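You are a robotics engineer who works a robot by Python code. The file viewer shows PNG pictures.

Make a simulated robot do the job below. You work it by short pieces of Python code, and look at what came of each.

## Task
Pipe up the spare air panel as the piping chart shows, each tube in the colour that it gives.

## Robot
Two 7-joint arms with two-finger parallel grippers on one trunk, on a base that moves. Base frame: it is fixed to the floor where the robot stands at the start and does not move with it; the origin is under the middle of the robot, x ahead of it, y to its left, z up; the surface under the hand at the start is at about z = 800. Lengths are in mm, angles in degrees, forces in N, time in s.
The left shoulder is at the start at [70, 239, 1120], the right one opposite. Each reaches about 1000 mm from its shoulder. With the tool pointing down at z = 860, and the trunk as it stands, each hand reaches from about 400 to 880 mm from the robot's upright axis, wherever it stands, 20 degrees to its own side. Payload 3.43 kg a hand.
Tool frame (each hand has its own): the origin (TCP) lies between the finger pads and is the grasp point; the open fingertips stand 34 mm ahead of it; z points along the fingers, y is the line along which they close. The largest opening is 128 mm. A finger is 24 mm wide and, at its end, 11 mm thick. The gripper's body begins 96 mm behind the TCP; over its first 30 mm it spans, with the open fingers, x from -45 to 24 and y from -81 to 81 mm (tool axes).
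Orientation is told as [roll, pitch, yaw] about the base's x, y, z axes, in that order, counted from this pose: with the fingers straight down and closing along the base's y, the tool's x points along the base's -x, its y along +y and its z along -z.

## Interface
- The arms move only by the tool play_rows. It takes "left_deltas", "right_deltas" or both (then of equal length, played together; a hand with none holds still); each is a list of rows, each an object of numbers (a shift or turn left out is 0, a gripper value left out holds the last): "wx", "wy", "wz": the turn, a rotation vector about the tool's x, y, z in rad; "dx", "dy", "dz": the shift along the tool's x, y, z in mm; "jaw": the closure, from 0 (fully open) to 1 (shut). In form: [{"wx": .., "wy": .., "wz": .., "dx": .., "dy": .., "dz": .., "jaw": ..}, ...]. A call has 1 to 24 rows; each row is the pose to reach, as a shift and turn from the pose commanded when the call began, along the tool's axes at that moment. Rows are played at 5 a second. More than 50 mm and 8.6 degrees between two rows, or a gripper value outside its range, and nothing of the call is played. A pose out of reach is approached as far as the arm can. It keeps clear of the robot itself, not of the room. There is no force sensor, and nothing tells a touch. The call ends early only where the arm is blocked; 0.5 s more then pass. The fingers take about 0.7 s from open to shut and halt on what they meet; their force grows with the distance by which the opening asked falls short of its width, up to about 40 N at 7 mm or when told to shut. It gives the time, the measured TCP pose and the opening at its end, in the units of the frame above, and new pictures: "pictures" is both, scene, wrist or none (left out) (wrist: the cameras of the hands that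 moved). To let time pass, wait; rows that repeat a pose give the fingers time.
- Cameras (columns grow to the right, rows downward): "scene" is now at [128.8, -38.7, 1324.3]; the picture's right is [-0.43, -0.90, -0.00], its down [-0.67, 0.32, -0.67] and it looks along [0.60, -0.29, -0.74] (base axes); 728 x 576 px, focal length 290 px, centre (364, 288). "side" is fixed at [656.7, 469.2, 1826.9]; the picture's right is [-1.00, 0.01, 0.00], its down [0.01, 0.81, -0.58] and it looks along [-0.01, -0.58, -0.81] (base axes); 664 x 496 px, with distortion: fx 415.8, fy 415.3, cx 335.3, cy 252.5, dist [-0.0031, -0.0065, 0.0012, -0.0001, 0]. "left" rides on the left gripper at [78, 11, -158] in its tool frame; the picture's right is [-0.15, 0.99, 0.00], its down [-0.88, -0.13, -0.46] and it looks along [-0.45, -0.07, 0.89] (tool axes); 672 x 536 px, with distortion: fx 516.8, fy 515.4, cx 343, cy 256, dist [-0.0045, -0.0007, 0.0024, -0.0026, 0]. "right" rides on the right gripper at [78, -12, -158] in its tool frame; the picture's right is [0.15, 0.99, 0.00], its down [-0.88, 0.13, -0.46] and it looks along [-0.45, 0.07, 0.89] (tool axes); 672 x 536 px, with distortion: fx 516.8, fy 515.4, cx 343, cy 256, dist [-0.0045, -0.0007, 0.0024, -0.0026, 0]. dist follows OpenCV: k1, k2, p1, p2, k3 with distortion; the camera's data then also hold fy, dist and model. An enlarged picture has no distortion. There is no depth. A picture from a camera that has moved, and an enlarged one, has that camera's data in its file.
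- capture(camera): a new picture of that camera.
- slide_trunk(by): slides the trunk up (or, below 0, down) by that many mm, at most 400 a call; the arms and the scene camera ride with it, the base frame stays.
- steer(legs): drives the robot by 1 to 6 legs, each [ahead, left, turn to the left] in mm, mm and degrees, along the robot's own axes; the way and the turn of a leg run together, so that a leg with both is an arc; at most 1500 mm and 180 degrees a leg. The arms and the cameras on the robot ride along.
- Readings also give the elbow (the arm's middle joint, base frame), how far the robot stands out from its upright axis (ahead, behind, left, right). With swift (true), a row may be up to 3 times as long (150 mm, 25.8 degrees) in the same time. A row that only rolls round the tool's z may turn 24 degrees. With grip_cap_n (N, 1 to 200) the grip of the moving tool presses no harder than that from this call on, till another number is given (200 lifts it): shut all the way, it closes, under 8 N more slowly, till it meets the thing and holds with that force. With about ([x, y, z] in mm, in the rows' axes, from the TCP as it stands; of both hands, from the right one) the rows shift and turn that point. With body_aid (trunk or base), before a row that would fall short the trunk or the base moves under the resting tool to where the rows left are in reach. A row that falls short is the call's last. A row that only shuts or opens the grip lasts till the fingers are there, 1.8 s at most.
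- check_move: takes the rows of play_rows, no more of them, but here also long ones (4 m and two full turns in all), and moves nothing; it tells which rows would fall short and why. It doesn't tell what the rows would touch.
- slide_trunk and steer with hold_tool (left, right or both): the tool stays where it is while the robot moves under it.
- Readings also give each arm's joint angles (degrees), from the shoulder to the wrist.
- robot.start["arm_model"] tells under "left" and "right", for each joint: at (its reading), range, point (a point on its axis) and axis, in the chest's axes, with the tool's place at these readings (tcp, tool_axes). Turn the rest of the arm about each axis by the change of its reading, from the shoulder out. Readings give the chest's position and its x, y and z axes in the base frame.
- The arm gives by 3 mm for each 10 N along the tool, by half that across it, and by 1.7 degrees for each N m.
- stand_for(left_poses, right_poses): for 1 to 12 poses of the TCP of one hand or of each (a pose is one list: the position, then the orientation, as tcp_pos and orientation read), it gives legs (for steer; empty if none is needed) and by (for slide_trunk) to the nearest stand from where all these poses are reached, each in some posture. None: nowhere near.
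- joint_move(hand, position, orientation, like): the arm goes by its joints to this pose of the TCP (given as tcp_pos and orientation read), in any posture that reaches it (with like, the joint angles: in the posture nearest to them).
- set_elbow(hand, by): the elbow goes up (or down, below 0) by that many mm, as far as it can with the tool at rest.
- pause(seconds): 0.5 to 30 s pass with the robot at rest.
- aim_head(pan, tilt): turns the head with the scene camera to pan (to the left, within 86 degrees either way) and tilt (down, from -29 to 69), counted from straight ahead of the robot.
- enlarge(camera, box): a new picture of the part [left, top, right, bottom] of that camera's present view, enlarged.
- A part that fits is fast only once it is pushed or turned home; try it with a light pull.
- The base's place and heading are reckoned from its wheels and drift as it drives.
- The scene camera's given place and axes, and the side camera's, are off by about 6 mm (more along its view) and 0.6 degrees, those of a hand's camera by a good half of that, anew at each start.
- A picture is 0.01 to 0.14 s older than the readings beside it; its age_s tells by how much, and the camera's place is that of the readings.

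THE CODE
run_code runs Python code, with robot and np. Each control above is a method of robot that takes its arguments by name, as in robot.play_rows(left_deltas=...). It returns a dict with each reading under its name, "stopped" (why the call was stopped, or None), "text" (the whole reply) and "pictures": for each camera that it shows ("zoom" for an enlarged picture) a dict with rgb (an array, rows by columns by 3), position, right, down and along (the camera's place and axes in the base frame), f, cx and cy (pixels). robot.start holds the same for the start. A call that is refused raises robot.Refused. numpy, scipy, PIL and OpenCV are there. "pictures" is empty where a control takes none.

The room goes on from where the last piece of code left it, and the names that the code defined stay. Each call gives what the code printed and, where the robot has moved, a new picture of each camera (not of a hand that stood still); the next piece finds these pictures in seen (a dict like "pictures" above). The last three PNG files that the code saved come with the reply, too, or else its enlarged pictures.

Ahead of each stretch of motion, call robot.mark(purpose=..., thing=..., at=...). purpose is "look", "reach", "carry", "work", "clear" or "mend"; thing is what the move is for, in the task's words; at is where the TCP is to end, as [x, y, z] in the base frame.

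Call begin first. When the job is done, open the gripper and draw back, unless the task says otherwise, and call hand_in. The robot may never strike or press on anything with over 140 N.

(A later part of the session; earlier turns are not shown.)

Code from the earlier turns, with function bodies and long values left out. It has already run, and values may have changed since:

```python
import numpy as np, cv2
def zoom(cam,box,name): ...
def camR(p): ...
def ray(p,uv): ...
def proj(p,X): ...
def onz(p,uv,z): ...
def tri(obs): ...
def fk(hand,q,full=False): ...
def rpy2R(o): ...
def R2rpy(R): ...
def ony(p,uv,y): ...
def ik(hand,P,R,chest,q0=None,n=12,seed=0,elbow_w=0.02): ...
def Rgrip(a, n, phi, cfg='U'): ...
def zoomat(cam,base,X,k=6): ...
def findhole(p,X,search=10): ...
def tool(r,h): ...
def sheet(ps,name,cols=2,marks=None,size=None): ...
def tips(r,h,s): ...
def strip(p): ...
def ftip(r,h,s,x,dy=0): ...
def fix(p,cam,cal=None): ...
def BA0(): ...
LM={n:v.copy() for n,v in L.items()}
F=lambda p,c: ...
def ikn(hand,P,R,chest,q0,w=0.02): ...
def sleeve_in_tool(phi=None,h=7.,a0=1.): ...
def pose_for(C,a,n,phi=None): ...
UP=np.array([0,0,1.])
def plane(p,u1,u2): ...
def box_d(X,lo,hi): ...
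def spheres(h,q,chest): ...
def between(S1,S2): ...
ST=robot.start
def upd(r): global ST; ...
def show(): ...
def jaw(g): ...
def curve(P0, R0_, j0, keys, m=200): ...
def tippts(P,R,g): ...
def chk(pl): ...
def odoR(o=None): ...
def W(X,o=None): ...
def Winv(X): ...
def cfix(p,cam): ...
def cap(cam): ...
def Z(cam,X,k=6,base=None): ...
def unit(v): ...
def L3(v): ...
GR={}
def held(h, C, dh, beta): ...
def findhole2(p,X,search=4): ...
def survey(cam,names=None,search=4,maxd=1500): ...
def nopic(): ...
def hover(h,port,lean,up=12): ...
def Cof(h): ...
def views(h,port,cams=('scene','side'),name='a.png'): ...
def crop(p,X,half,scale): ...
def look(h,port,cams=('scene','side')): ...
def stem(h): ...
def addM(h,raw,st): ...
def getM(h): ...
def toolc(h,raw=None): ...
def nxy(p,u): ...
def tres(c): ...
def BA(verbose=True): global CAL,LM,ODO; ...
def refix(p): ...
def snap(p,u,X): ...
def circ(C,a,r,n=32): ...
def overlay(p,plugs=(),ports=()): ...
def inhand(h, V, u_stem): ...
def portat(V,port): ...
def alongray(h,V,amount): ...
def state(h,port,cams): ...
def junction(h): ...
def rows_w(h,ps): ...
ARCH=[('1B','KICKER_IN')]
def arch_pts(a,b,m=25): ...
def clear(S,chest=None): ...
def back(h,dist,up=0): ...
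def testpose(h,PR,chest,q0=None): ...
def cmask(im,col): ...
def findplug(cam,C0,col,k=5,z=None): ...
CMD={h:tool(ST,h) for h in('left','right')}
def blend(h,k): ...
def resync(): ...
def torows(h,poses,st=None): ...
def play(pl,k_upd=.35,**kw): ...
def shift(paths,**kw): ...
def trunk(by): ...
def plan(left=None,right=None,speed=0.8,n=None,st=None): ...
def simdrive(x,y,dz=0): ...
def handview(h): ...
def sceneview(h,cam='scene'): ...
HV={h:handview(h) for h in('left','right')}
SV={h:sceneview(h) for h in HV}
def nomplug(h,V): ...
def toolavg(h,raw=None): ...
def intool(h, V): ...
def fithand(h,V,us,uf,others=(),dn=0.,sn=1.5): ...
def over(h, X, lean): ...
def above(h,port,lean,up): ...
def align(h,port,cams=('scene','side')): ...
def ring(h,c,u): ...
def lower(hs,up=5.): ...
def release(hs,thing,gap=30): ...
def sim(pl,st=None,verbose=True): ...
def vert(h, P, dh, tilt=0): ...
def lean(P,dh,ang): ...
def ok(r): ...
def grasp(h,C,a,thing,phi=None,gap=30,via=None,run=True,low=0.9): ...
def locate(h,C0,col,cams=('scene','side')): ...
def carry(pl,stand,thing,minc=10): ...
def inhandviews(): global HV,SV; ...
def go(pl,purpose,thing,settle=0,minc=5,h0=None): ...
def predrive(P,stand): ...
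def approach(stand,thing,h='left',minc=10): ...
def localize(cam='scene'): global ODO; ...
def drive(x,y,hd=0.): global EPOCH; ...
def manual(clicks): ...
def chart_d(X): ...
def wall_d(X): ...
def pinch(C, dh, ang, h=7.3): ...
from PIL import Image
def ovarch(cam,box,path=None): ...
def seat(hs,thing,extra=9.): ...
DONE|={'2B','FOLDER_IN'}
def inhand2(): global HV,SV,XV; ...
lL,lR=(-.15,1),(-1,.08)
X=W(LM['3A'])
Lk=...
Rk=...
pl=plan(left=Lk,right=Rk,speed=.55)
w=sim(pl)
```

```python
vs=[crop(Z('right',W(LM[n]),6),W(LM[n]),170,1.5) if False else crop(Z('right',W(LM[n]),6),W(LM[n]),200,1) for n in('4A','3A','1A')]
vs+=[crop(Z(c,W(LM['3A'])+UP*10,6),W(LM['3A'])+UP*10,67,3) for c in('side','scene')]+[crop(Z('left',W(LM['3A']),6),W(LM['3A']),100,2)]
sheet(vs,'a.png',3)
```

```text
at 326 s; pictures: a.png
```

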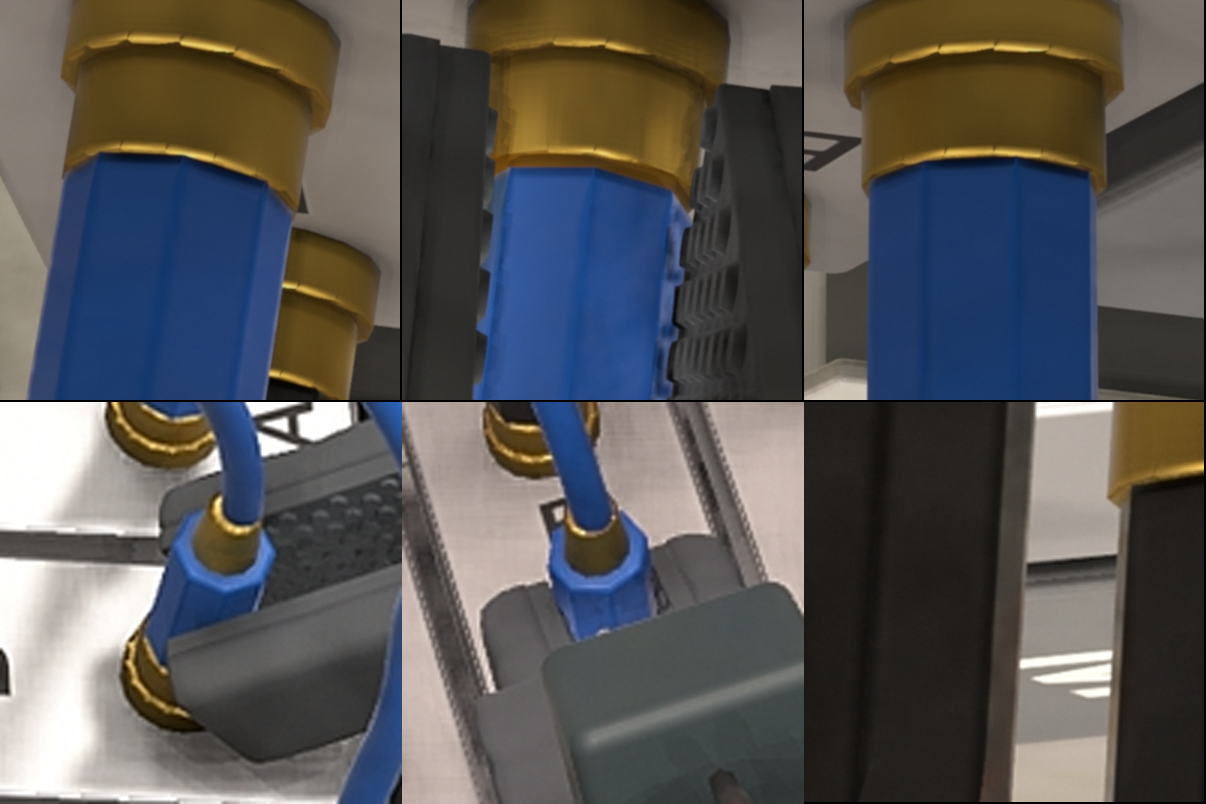

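```python
robot.mark(purpose='mend',thing='blue tube into valve 3 A',at=L3(CMD['right'][0]+[0,0,4]))
off=tool(ST,'right')[0]-CMD['right'][0]; d=np.array([-0.5,0,5.5])
shift({'left':[[0,0,0,jaw(27)]]*1,'right':[[0,0,0,jaw(22)]]})
shift({'right':[list(d*.6),list(d),list(d),[*d,1]]})
print(ST['right_finger_gap'],tool(ST,'right')[0]-CMD['right'][0])
robot.mark(purpose='work',thing='blue tube into valve 3 A',at=L3(CMD['right'][0]+[0,0,-1]))
shift({'right':[[0,0,-3],[0,0,-7],[0,0,-9],[0,0,-9],[0,0,-9],[0,0,-4],[0,0,-2]]})
print(ST['right_finger_gap'],tool(ST,'right')[0]-CMD['right'][0])
sheet([junction('left'),junction('right')],'a.png',2)
```

```text
13.1 [-0.77 -0.32 -0.82]
13.1 [-1.37  0.48  0.98]
at 329 s; pictures: scene, right, left, side, a.png
```

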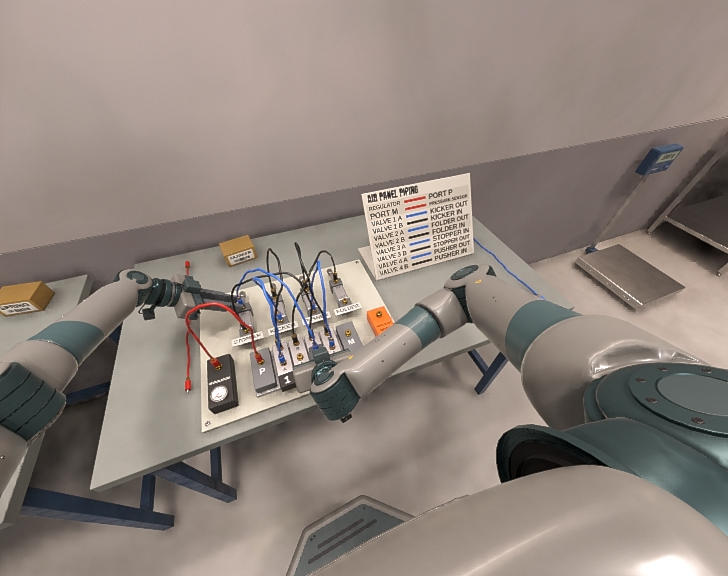

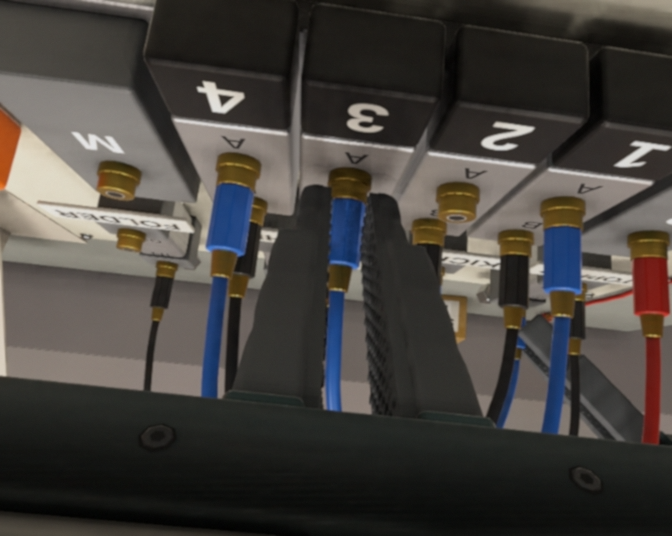

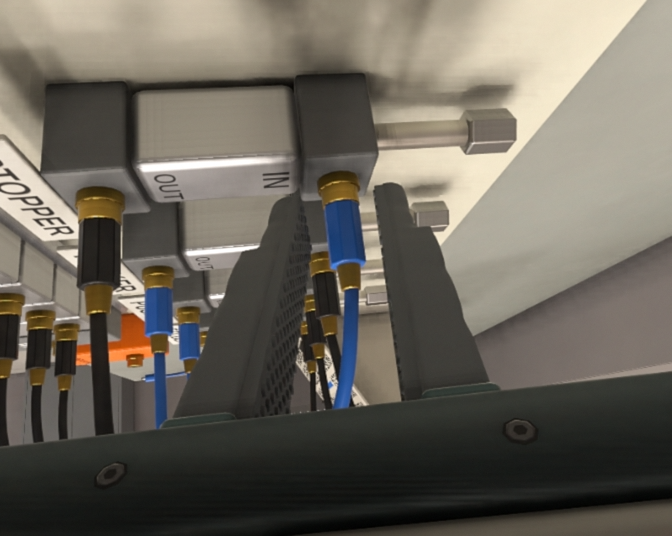

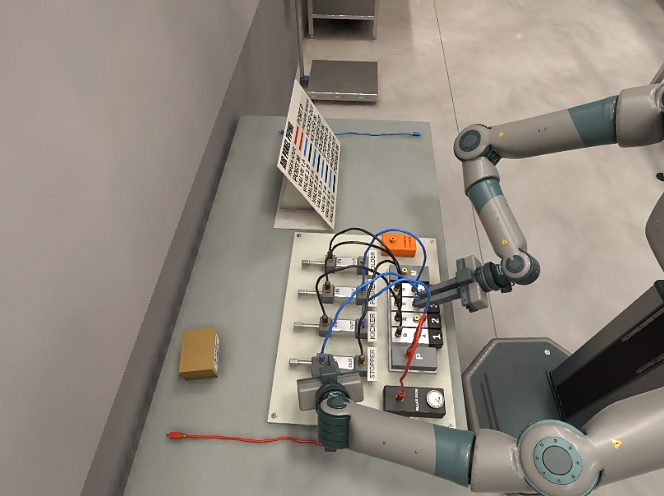

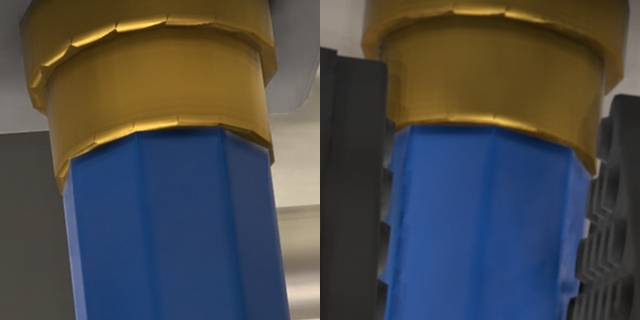

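```python
sheet(release(['right'],'blue tube',gap=27),'a.png',1); blend('left',.4)
DONE|={'3A','STOPPER_IN'}; ARCH.append(('3A','STOPPER_IN'))
J=jaw(30)
Lk=[(*back('left',45),None),(*lean([665,175,1010],(-.15,1),42),None),(*lean([600,190,1160],(-.4,1),36),J),(*lean([450,120,1175],(-1,.6),16),J),(*lean([320,40,1110],(-1,0),-10),J)]
Rk=[(*back('right',25),None),(*lean([372,-64,945],(-1,.1),26),None),(*lean([345,-120,1010],(-1,-.2),4),J),(*lean([365,-260,1070],(-1,-1),0),J),(*lean([430,-330,1090],(0,-1),0),J)]
pl=plan(left=Lk,right=Rk); w=sim(pl); r=chk(pl)
for bx,by in[(-125,-830),(-110,-830),(-125,-790)]:
    ch=[bx+3,by,1350]
    testpose('left',pose_for(W([326,-827,808.3]),[-1,0,0],UP,48),ch,[60,10,-90,90,120,-90,-90])
    testpose('left',held('left',W([230,-820,890]),[-1,0,0],45),ch,[78,-3,-112,111,65,-78,118])
    testpose('right',pose_for(W([725,-842,808.3]),[1,0,0],UP,42),ch,[60,20,-90,70,60,-80,-40])
```

```text
sim left 24 {'tip_panel': (8.0, 0), 'f_3A': (19.0, 0)} [ 93.  17. -96. 116. 101. -83.  97.]
 sim right 24 {'tip_panel': (2.0, 0), 'f_4A': (12.0, 0), 'f_3A': (10.0, 0)} [ 84.  62. -87. 112.  87. -89. -41.]
 check: every row is in reach
left [-122. -830. 1350.] err 0.0 [  64.    6. -101.   61.  108.  -90.   54.] elb [ 327. -575. 1154.] {}
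left [-122. -830. 1350.] err 0.0 [  71.   16. -106.  125.   66.  -83.  112.] elb [ 340. -503. 1205.] {'chest': 33}
right [-122. -830. 1350.] err 0.0 [ 62.   3. -99.  49.  19. -45. -94.] elb [  322. -1059.  1145.] {'chart': 25, 'table': 60}
left [-107. -830. 1350.] err 0.0 [  65.    7. -104.   65.  110.  -86.   56.] elb [ 345. -568. 1161.] {}
left [-107. -830. 1350.] err 0.0 [  70.   15. -106.  126.   65.  -84.  115.] elb [ 354. -507. 1201.] {'chest': 18}
right [-107. -830. 1350.] err 0.0 [ 59.   5. -93.  54.  14. -49. -96.] elb [  328. -1075.  1129.] {'chart': 25, 'table': 60}
left [-122. -790. 1350.] err 0.0 [  63.    1. -101.   56.  108.  -90.   54.] elb [ 324. -575. 1151.] {}
left [-122. -790. 1350.] err 0.0 [  71.   10. -105.  120.   67.  -83.  114.] elb [ 346. -505. 1204.] {'chest': 33}
right [-122. -790. 1350.] err 0.0 [  66.    7. -108.   54.   22.  -43.  -87.] elb [  332. -1052.  1167.] {'chart': 25, 'table': 60}
at 330 s; pictures: scene, right, side, a.png
```

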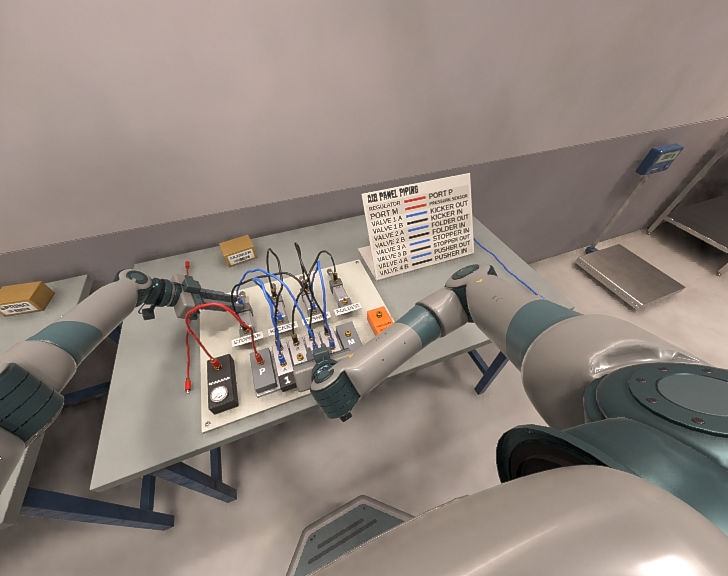

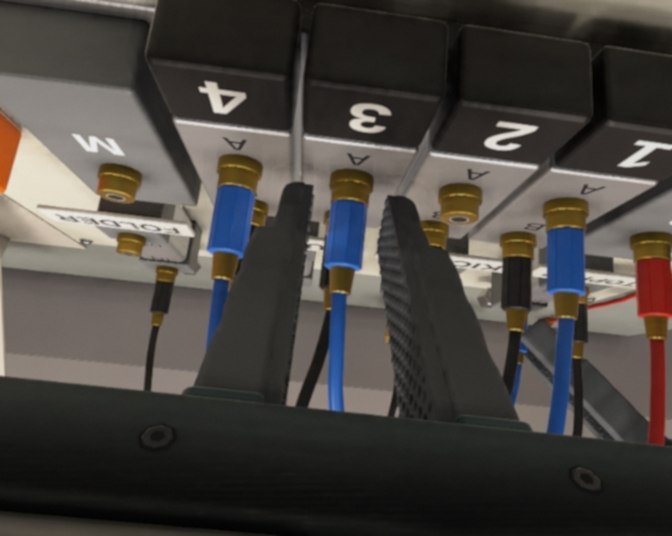

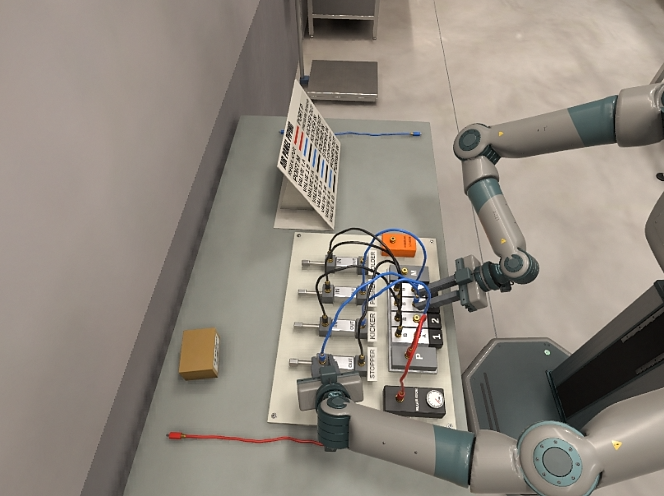

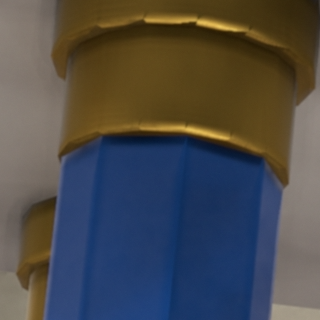

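```python
go(pl,'clear','blue tube')
approach((-132,-780),'blue tube'); show()
C,a,os_=locate('left',W([326,-827,808.3]),'blue'); sheet(os_,'a.png',3); print(C,a)
```

```text
sim left 24 {'tip_panel': (8.0, 0), 'f_3A': (19.0, 0)} [ 93.  17. -96. 116. 101. -83.  97.]
 sim right 24 {'tip_panel': (2.0, 0), 'f_4A': (12.0, 0), 'f_3A': (10.0, 0)} [ 84.  62. -87. 112.  87. -89. -41.]
 check: every row is in reach
  left err [-2.2 -2.9 -2.1] 0.24 gap 29.5
  right err [-1.3 -0.9 -0.3] 0.3 gap 30.2
 drive {}
 base [-121.6, -776.3, 2.2]
 odo [ -5.77 -14.45   0.04] n 2 res max 0.01
left [ 313.1 -761.7 1107.8] [ 0.  10.   2.1] gap 29.5 q [  97.   17. -100.  117.  102.  -78.   97.] elb [ 356. -425. 1399.]
right [  436.1 -1124.9  1090.1] [-0.2  0.  91.9] gap 30.2 q [ 79.  62. -80. 113.  85. -92. -40.] elb [  195. -1370.  1317.]
base [-121.6, -776.3, 2.2] chest [-113.8, -779.3, 1354.7] t 340.8
  left plug [ 320.87 -843.58  808.3 ] a [-1.    0.04  0.  ] d 18.2 area 391 off [ 0.13 -1.98  0.  ]
  scene plug [ 320.44 -843.18  808.3 ] a [-1.    0.04  0.  ] d 18.6 area 451 off [-0.43  0.4   0.  ]
  side plug [ 319.76 -841.8   808.3 ] a [-1.    0.04 -0.  ] d 18.6 area 433 off [-1.11  1.78 -0.  ]
[ 320.36 -842.85  808.3 ] [-1.    0.04 -0.  ]
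at 341 s; pictures: scene, right, left, side, a.png
```

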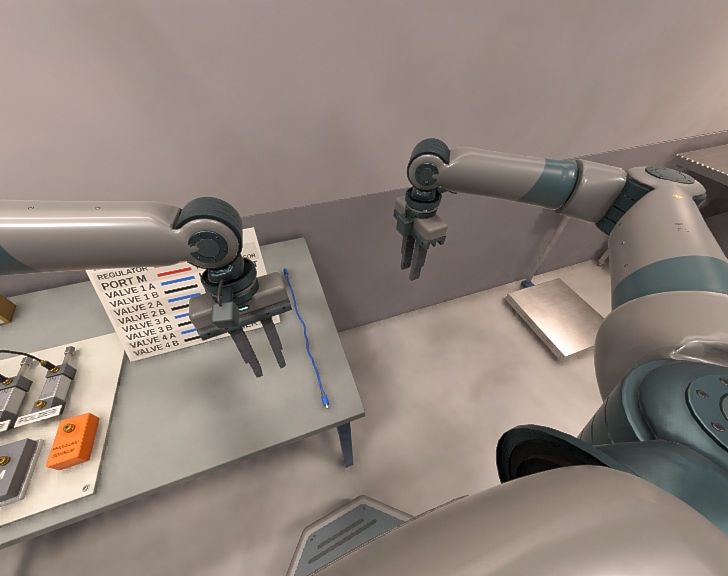

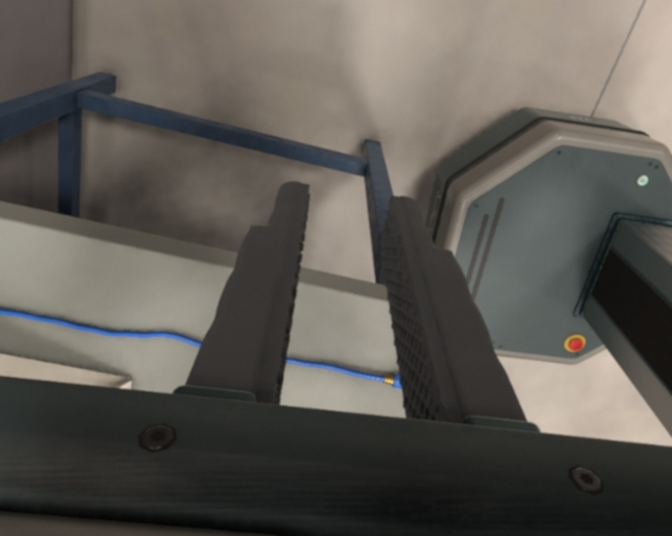

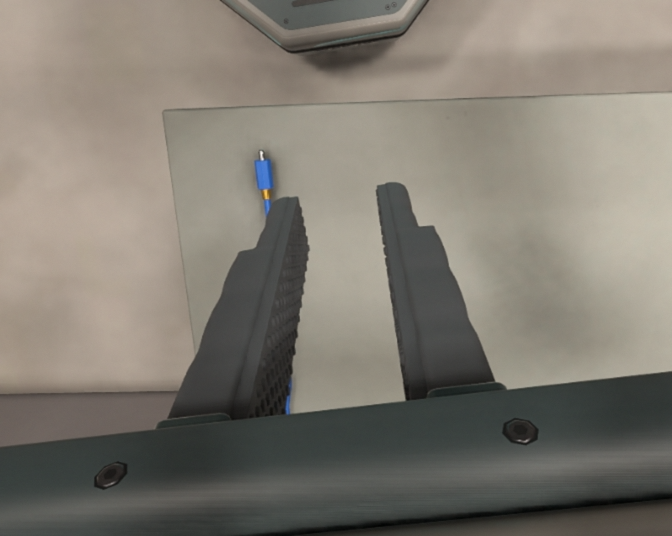

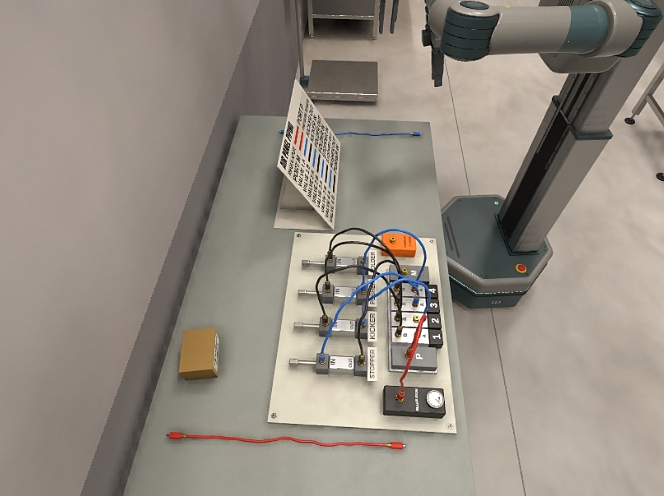

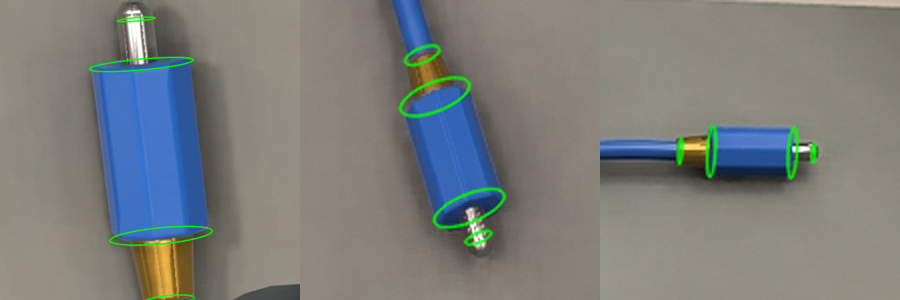

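```python
C=C-1.5*a+[0,-.4,0]
via=[(*pose_for(C+UP*150,a,UP,66),jaw(30)),(*pose_for(C+UP*65,a,UP,50),jaw(30))]
grasp('left',C,a,'blue tube',phi=48,via=via); CL,aL=C,a
C2=W([720,-850,808.3])
Lk=[(*held('left',C+[-10,-2,26],a,12),None),(*held('left',C+[-100,-22,78],a,38),None)]
Rk=[(*vert('right',[570,-1040,1060],(1,-1),8),jaw(30)),(*pose_for(C2+[-10,0,165],[1,-.03,0],UP,62),jaw(30))]
pl=plan(left=Lk,right=Rk); w=sim(pl); r=chk(pl)
```

```text
sim left 13 {'tipz': (800.4, 11)} [  63.   -3. -104.   53.  110.  -89.   53.]
 check: every row is in reach
  left err [-1.58 -5.79  0.1 ] 0.13 gap 29.5
  gap 13.4
  in tool: along -1.48 normal 0.96 side 4.77
 sim left 16 {'tipz': (801.4, 0), 'chest': (20.0, 15)} [  73.    1. -109.  114.   70.  -79.  115.]
 sim right 16 {'tip_chart': (24.0, 15)} [  80.   16.  -96.   69.   59.  -64. -116.]
 check: every row is in reach
at 344 s; pictures: scene, left, side
```

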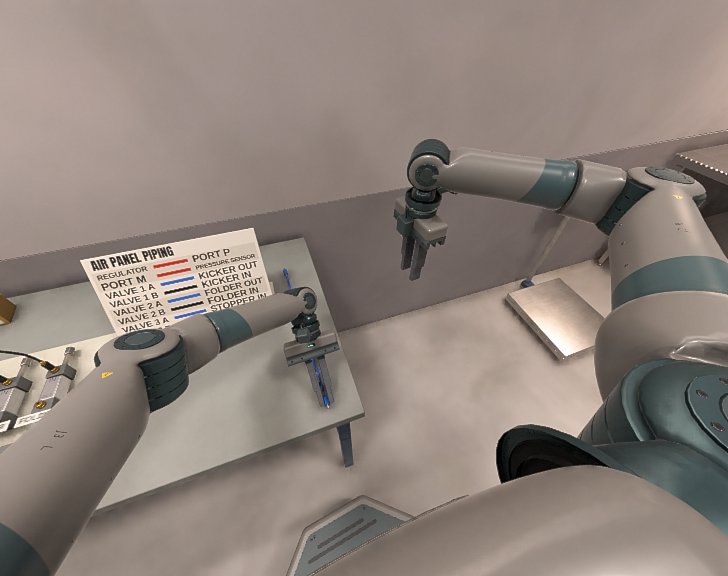

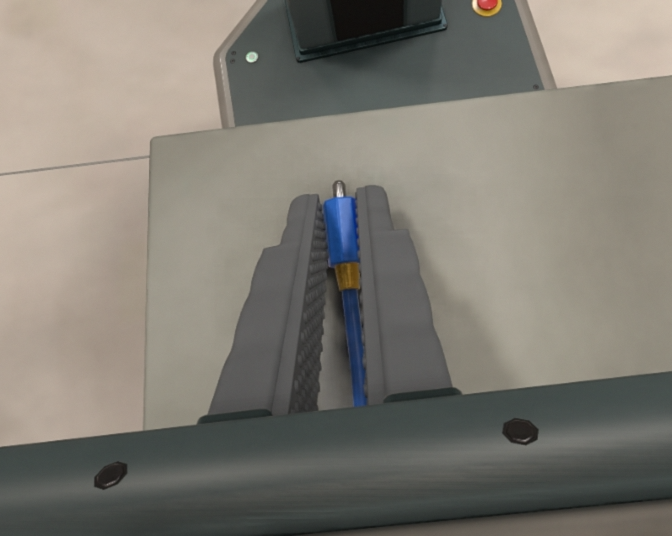

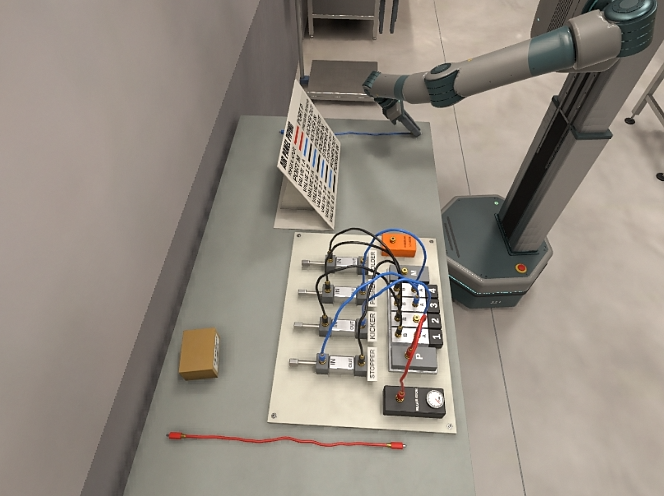

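```python
Lk=[(*held('left',C+[-10,-4,26],a,12),None),(*held('left',C+[-98,-24,76],a,36),None)]
Rk=[(*vert('right',[540,-1040,1050],(1,-1),8),jaw(30)),(*pose_for(C2+[-65,-12,150],[1,-.03,0],UP,60),jaw(30))]
pl=plan(left=Lk,right=Rk)
go(pl,'reach','blue tube',h0='right'); show()
C,a,os_=locate('scene',C2,'blue',('right',)); sheet(os_,'a.png',3); print(C,a)
```

```text
sim left 16 {'tipz': (801.5, 0), 'chest': (30.0, 15)} [  73.    2. -108.  112.   72.  -78.  112.]
 sim right 16 {} [  79.   23.  -98.   85.   51.  -67. -105.]
 check: every row is in reach
  left err [-0.3  -1.63  0.71] 0.36 gap 13.4
  right err [-0.55 -2.99 -1.34] 0.1 gap 30.2
left [ 220.1 -868.8  915. ] [-0.2  6.3 -2.3] gap 13.4 q [  80.   -3. -115.  112.   76.  -69.  114.] elb [ 363. -573. 1267.]
right [ 641.6 -879.1  985.4] [  0.   29.9 178.3] gap 30.2 q [  76.   26.  -94.   88.   48.  -70. -105.] elb [  353. -1160.  1258.]
base [-121.6, -776.3, 2.2] chest [-112.4, -779.0, 1355.0] t 347.8
  scene plug [ 708.98 -859.76  808.3 ] a [1.   0.05 0.  ] d 19.9 area 303 off [-5.77  4.58  0.  ]
  right plug [ 707.14 -861.47  808.3 ] a [0.99 0.14 0.  ] d 20.5 area 330 off [-1.84 -1.71  0.  ]
[ 708.06 -860.61  808.3 ] [1.   0.07 0.  ]
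at 348 s; pictures: scene, right, left, side, a.png
```

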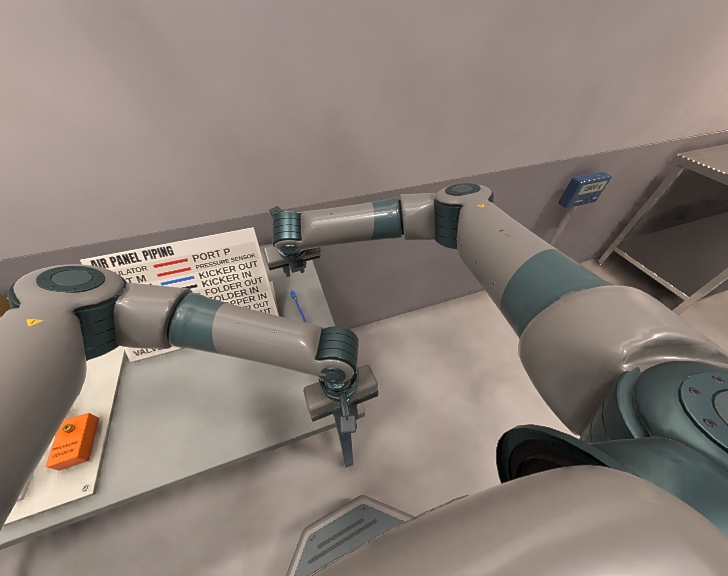

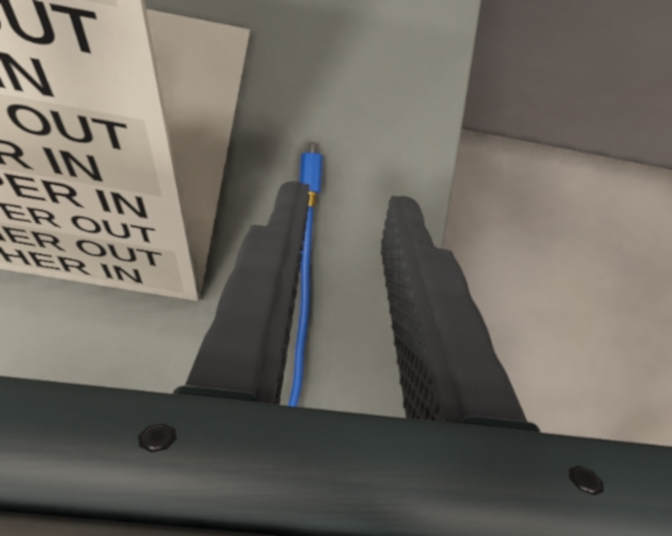

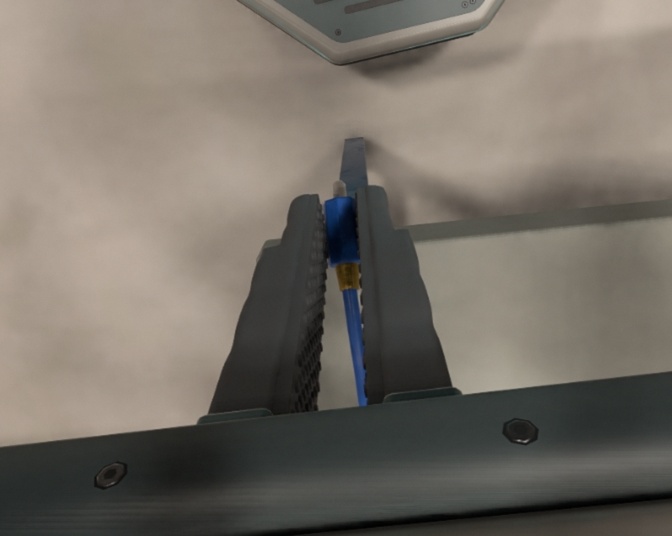

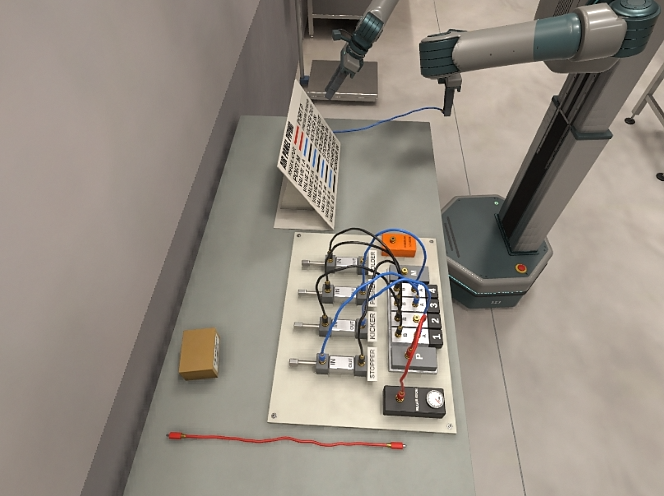

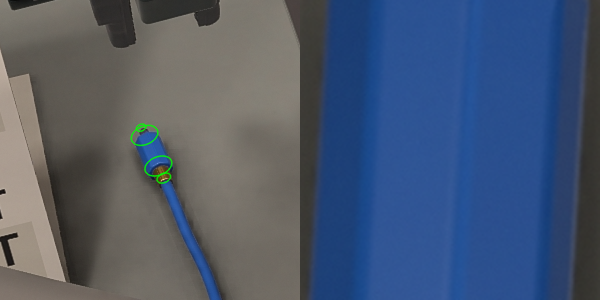

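```python
PV=[crop(Z('right',C),C,260,1),crop(Z('scene',C),C,65,4)]
sheet([overlay(p,[(C,a)]) for p in PV],'a.png',2)
```

```text
at 348 s; pictures: a.png
```

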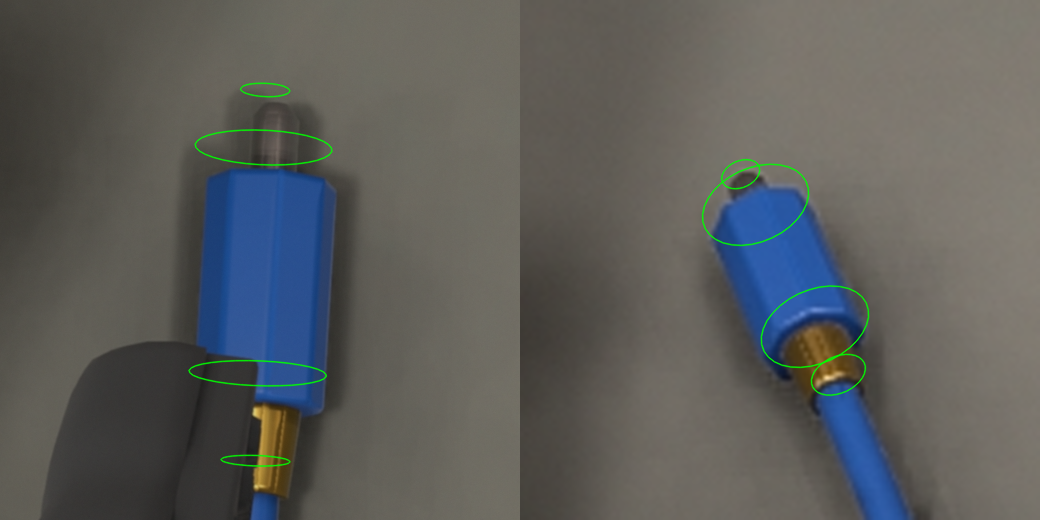

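```python
C,a=manual([(PV[0],(275,124),(257,494)),(PV[1],(226,190),(316,392))]); print(C,a)
sheet([overlay(p,[(C,a)]) for p in PV],'a.png',2)
via=[(*pose_for(C+UP*62+[-14,-3,0],a,UP,47),jaw(30))]
w=grasp('right',C,a,'blue tube',phi=42,via=via,run=False)
```

```text
[ 723.87 -860.72  808.3 ] [ 681.3  -862.92  808.3 ] 42.6 [1.   0.05 0.  ]
   [ 724.29 -859.13  808.3 ] [ 682.06 -861.22  808.3 ] 42.3 [1.   0.05 0.  ]
[ 704.38 -860.92  808.3 ] [1.   0.05 0.  ]
 sim right 8 {'tipz': (800.4, 6), 'tip_chart': (28.0, 4)} [ 59.  16. -96.  65.  13. -47. -95.]
 check: every row is in reach
at 348 s; pictures: scene, side, a.png
```

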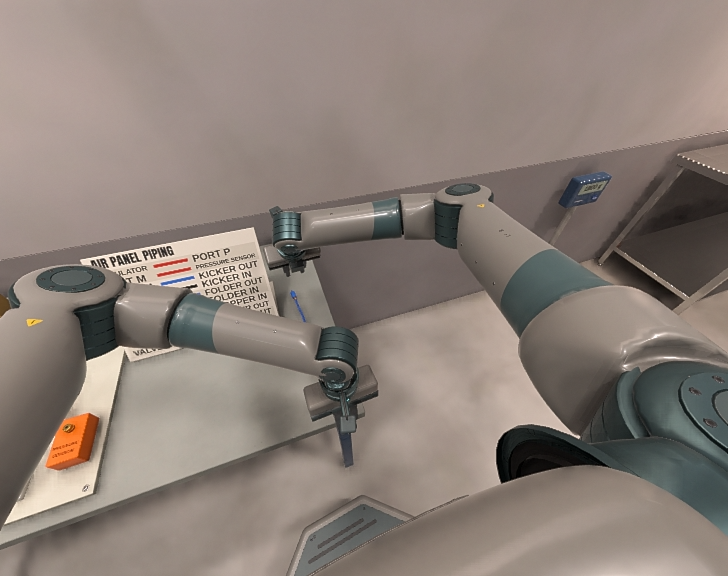

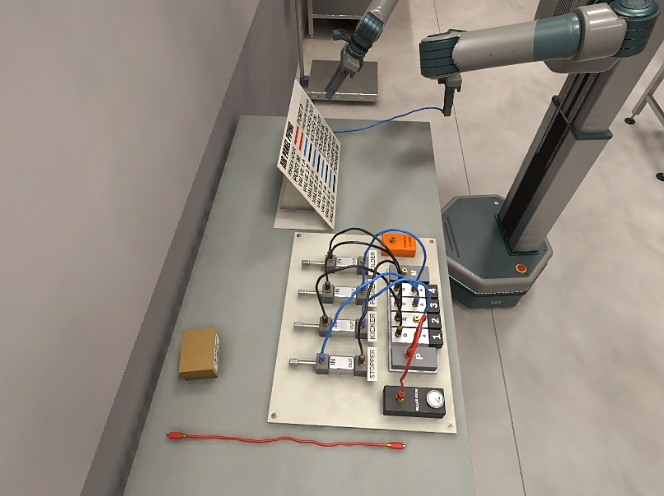

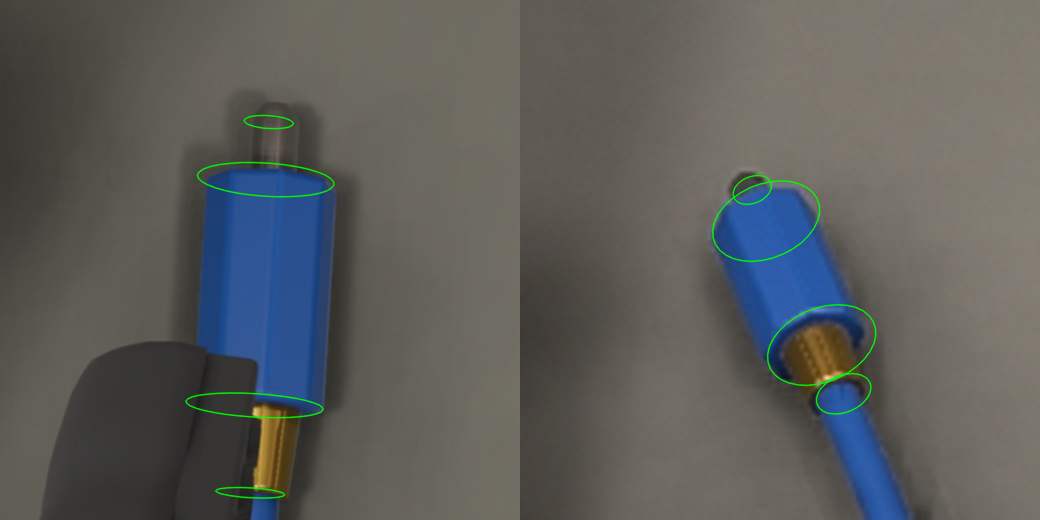

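```python
C=C-0.7*a
grasp('right',C,a,'blue tube',phi=42,via=via); CR,aR=C,a
WS=(-135,-105)
PL=predrive(W([425,-19,1160]),WS); PR=predrive(W([565,-215,1160]),WS); print(PL,PR)
cl=Cof('left')
Lk=[(*held('left',cl+[14,3,16],aL,38),None),(*held('left',cl+[70,30,80],(-1,0),48),None),(*held('left',[375,-780,1080],(-1,0),62),None),(*held('left',PL,(-1,0),74),None)]
Rk=[(*held('right',CR+[-14,-4,28],aR,14),None),(*held('right',CR+[-85,-40,120],(1,-.6),40),None),(*held('right',[580,-925,1070],(.3,-1),68),None),(*held('right',PR,(-.2,-1),90),None)]
pl=plan(left=Lk,right=Rk); w=sim(pl); r=chk(pl)
print([int(np.linalg.norm(l[0]-r_[0])) for l,r_ in zip(pl['left'],pl['right'])])
```

```text
sim right 8 {'tipz': (800.4, 6), 'tip_chart': (29.0, 4)} [ 59.  16. -96.  65.  13. -47. -95.]
 check: every row is in reach
  right err [-1.26 -2.42  0.33] 0.09 gap 30.1
  gap 13.6
  in tool: along 1.34 normal 0.64 side -2.32
[ 432.61 -704.83 1160.  ] [ 572.74 -900.74 1160.  ]
 sim left 24 {'chest': (31.0, 0)} [ 107.   25. -105.  133.   66.  -84.  111.]
 sim right 24 {'tipz': (805.7, 0)} [ 73.  42. -64.  91. 102. -70. -36.]
 check: every row is in reach
[468, 461, 450, 436, 421, 403, 386, 369, 353, 340, 328, 317, 307, 299, 292, 285, 280, 275, 271, 269, 268, 268, 269, 270]
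at 350 s; pictures: scene, right, side
```

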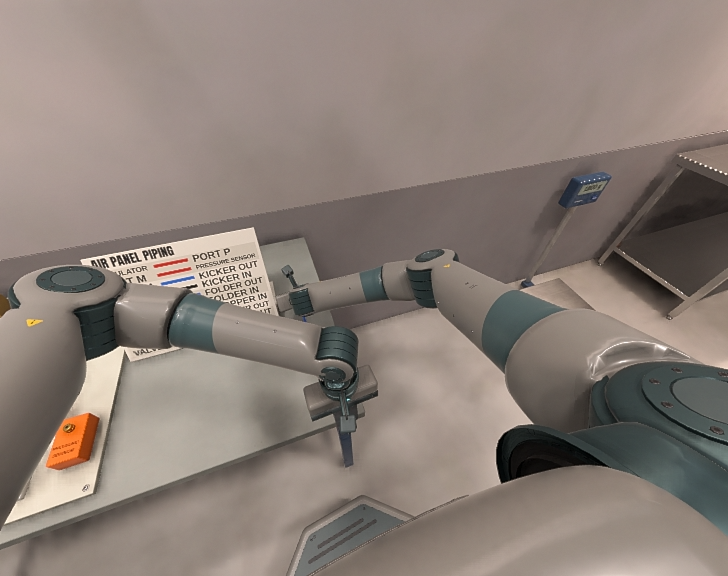

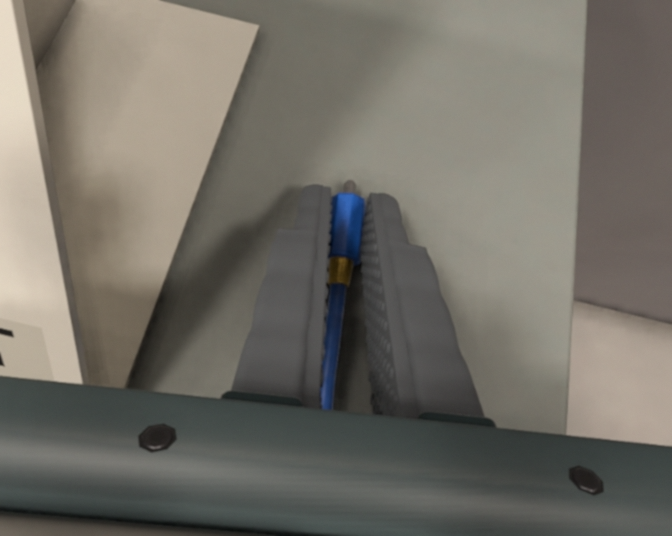

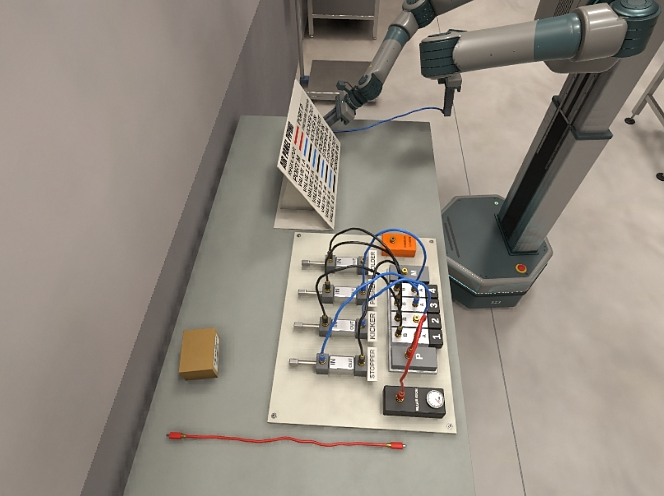

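```python
carry(pl,WS,'blue tube to valve 2 A and FOLDER OUT'); show(); inhand2()
```

```text
sim left 24 {'chest': (31.0, 0)} [ 107.   25. -105.  133.   66.  -84.  111.]
 sim right 24 {'tipz': (805.7, 0)} [ 73.  42. -64.  91. 102. -70. -36.]
 check: every row is in reach
  left err [-2.12 -1.47  0.29] 0.14 gap 13.4
  right err [-0.3  -0.57 -0.74] 0.4 gap 13.6
 drive {}
 base [-106.6, -95.7, -0.9]
 odo [-4.16 -1.97  0.12] n 4 res max 0.06
left [ 421.9  -51.4 1181.8] [  0.  -32.2  -3. ] gap 13.4 q [ 112.   22. -109.  133.   67.  -79.  113.] elb [ 348.  266. 1500.]
right [ 569.8 -279.  1177.5] [  0.3 -42.   75.5] gap 13.6 q [ 73.  46. -62.  93. 102. -70. -35.] elb [ 264. -629. 1272.]
base [-106.6, -95.7, -0.9] chest [-104.3, -97.4, 1355.4] t 359.8
at 360 s; pictures: scene, right, left, side, a.png
```

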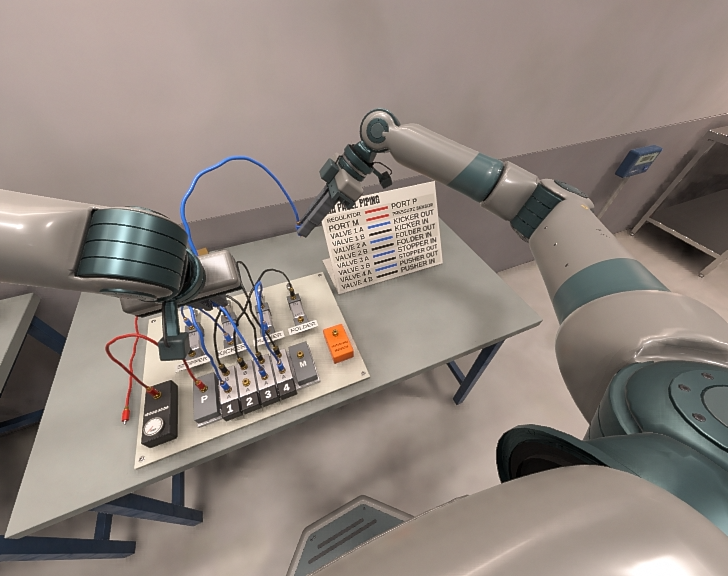

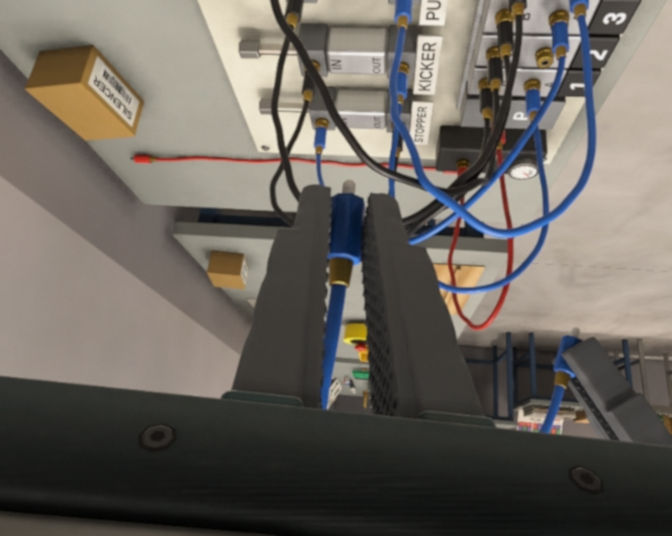

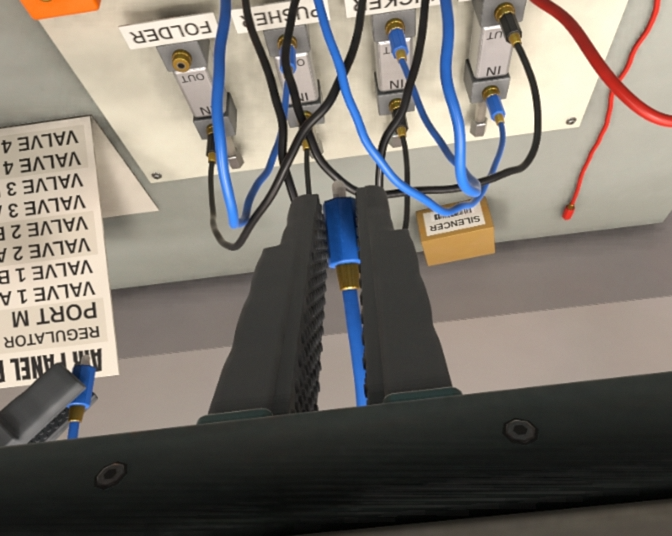

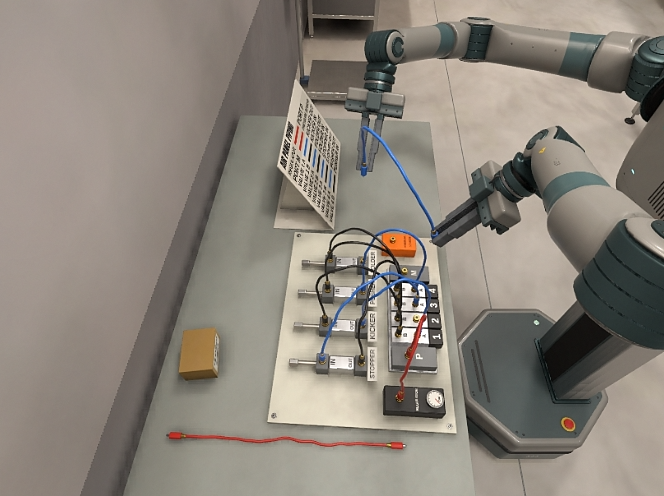

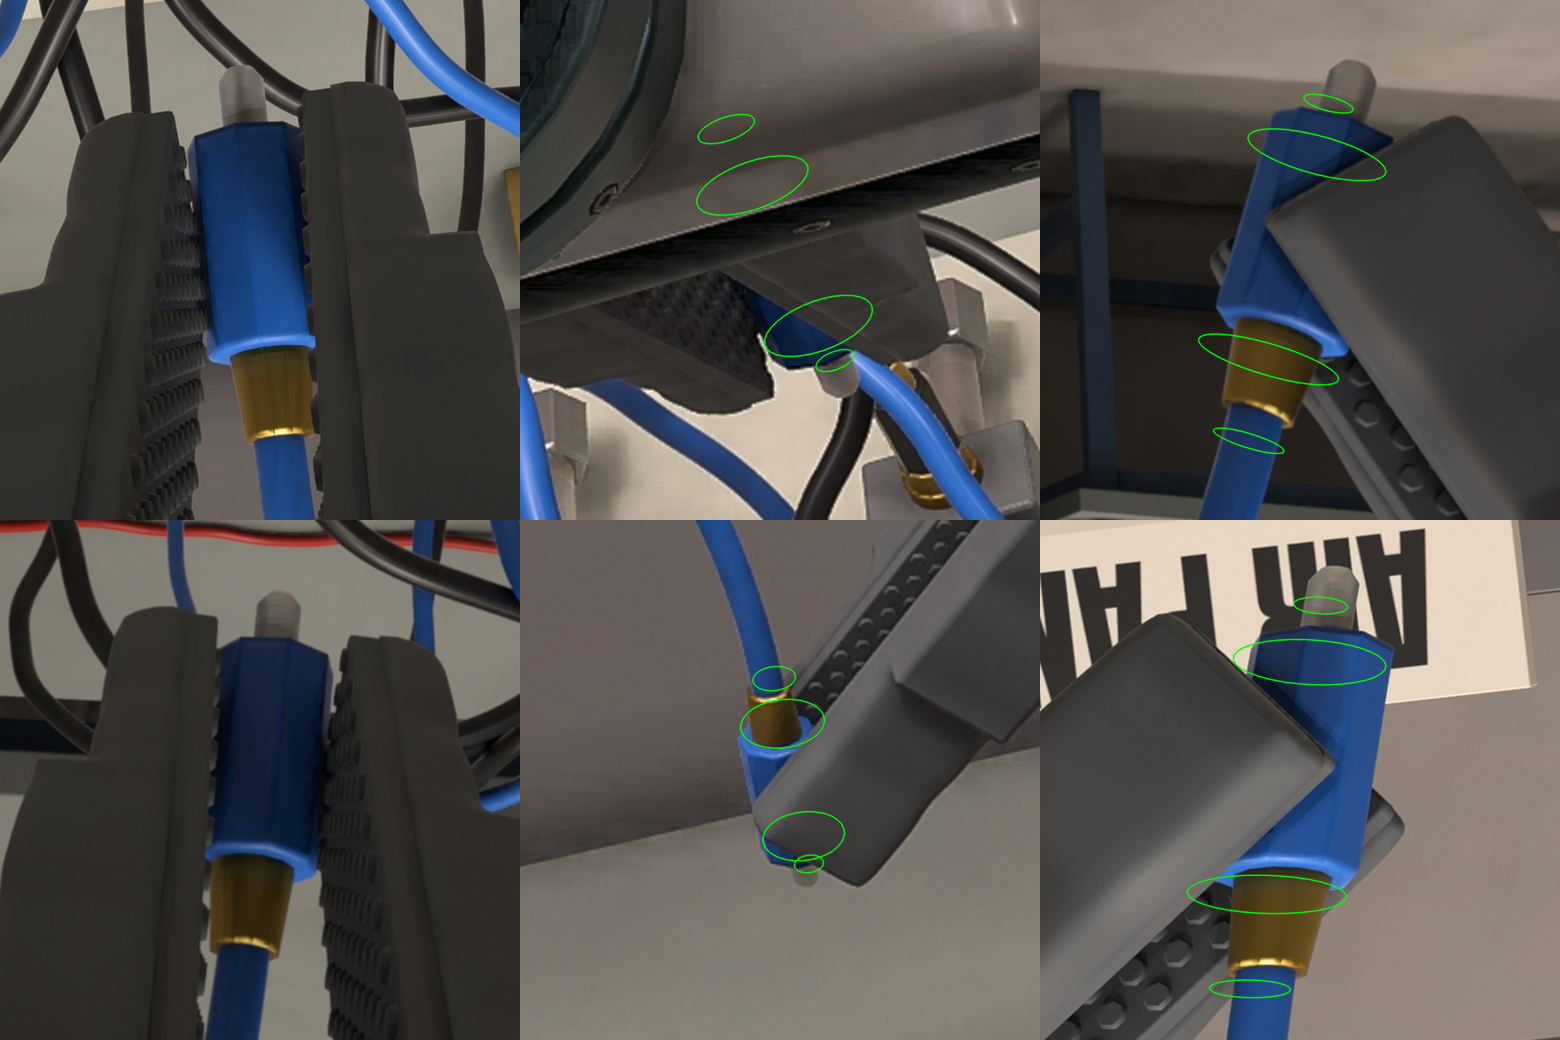

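```python
fithand('left',HV['left'],(241,87),(280,440),[(SV['left'],(318,379),None),(XV['left'],(310,83),(216,417))],dn=.8,sn=1.2)
fithand('right',HV['right'],(278,92),(244,429),[(SV['right'],(285,353),(247,174)),(XV['right'],(293,68),(227,450))],dn=.6,sn=1.2)
lL,lR=(-1,.0),(-.15,-1)
X=W(LM['2A']); XR=W(LM['FOLDER_OUT'])
Lk=[(*held('left',X+[-30,-12,230],lL,72),None),(*held('left',X+[-30,-5,135],lL,77),None),(*over('left',X+[-6,-1,48],lL),None),(*above('left','2A',lL,12),None)]
Rk=[(*over('right',XR+[0,-35,225],lR),None),(*over('right',XR+[0,-20,130],lR),None),(*above('right','FOLDER_OUT',lR,48),None),(*above('right','FOLDER_OUT',lR,12),None)]
pl=plan(left=Lk,right=Rk,speed=.55); w=sim(pl); r=chk(pl)
pth=[P+R@GR[h]['stem'] for h in pl for P,R,J in pl[h]]
Image.fromarray(ovarch('scene',[160,250,330,420],pth)).save('b.png'); Image.fromarray(ovarch('side',[310,215,450,380],pth)).save('a.png')
```

```text
left along,side,normal [1.21 0.07 1.32] yaw,pitch [0.48 2.42] pose off [ 0.36 -0.32 -1.57] res 1.9
right along,side,normal [2.08 0.04 0.21] yaw,pitch [-0.37  0.87] pose off [-0.01  0.68 -0.07] res 1.1
 sim left 14 {'tip_panel': (15.0, 13), 'f_1A': (17.0, 12), 'f_3A': (15.0, 11)} [  73.   18. -128.  123.    7.  -95.  127.]
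 sim right 14 {'tip_panel': (18.0, 13)} [ 52.  37. -66.  78.  97. -55. -58.]
 check: every row is in reach
at 360 s; pictures: scene, side, b.png, a.png
```

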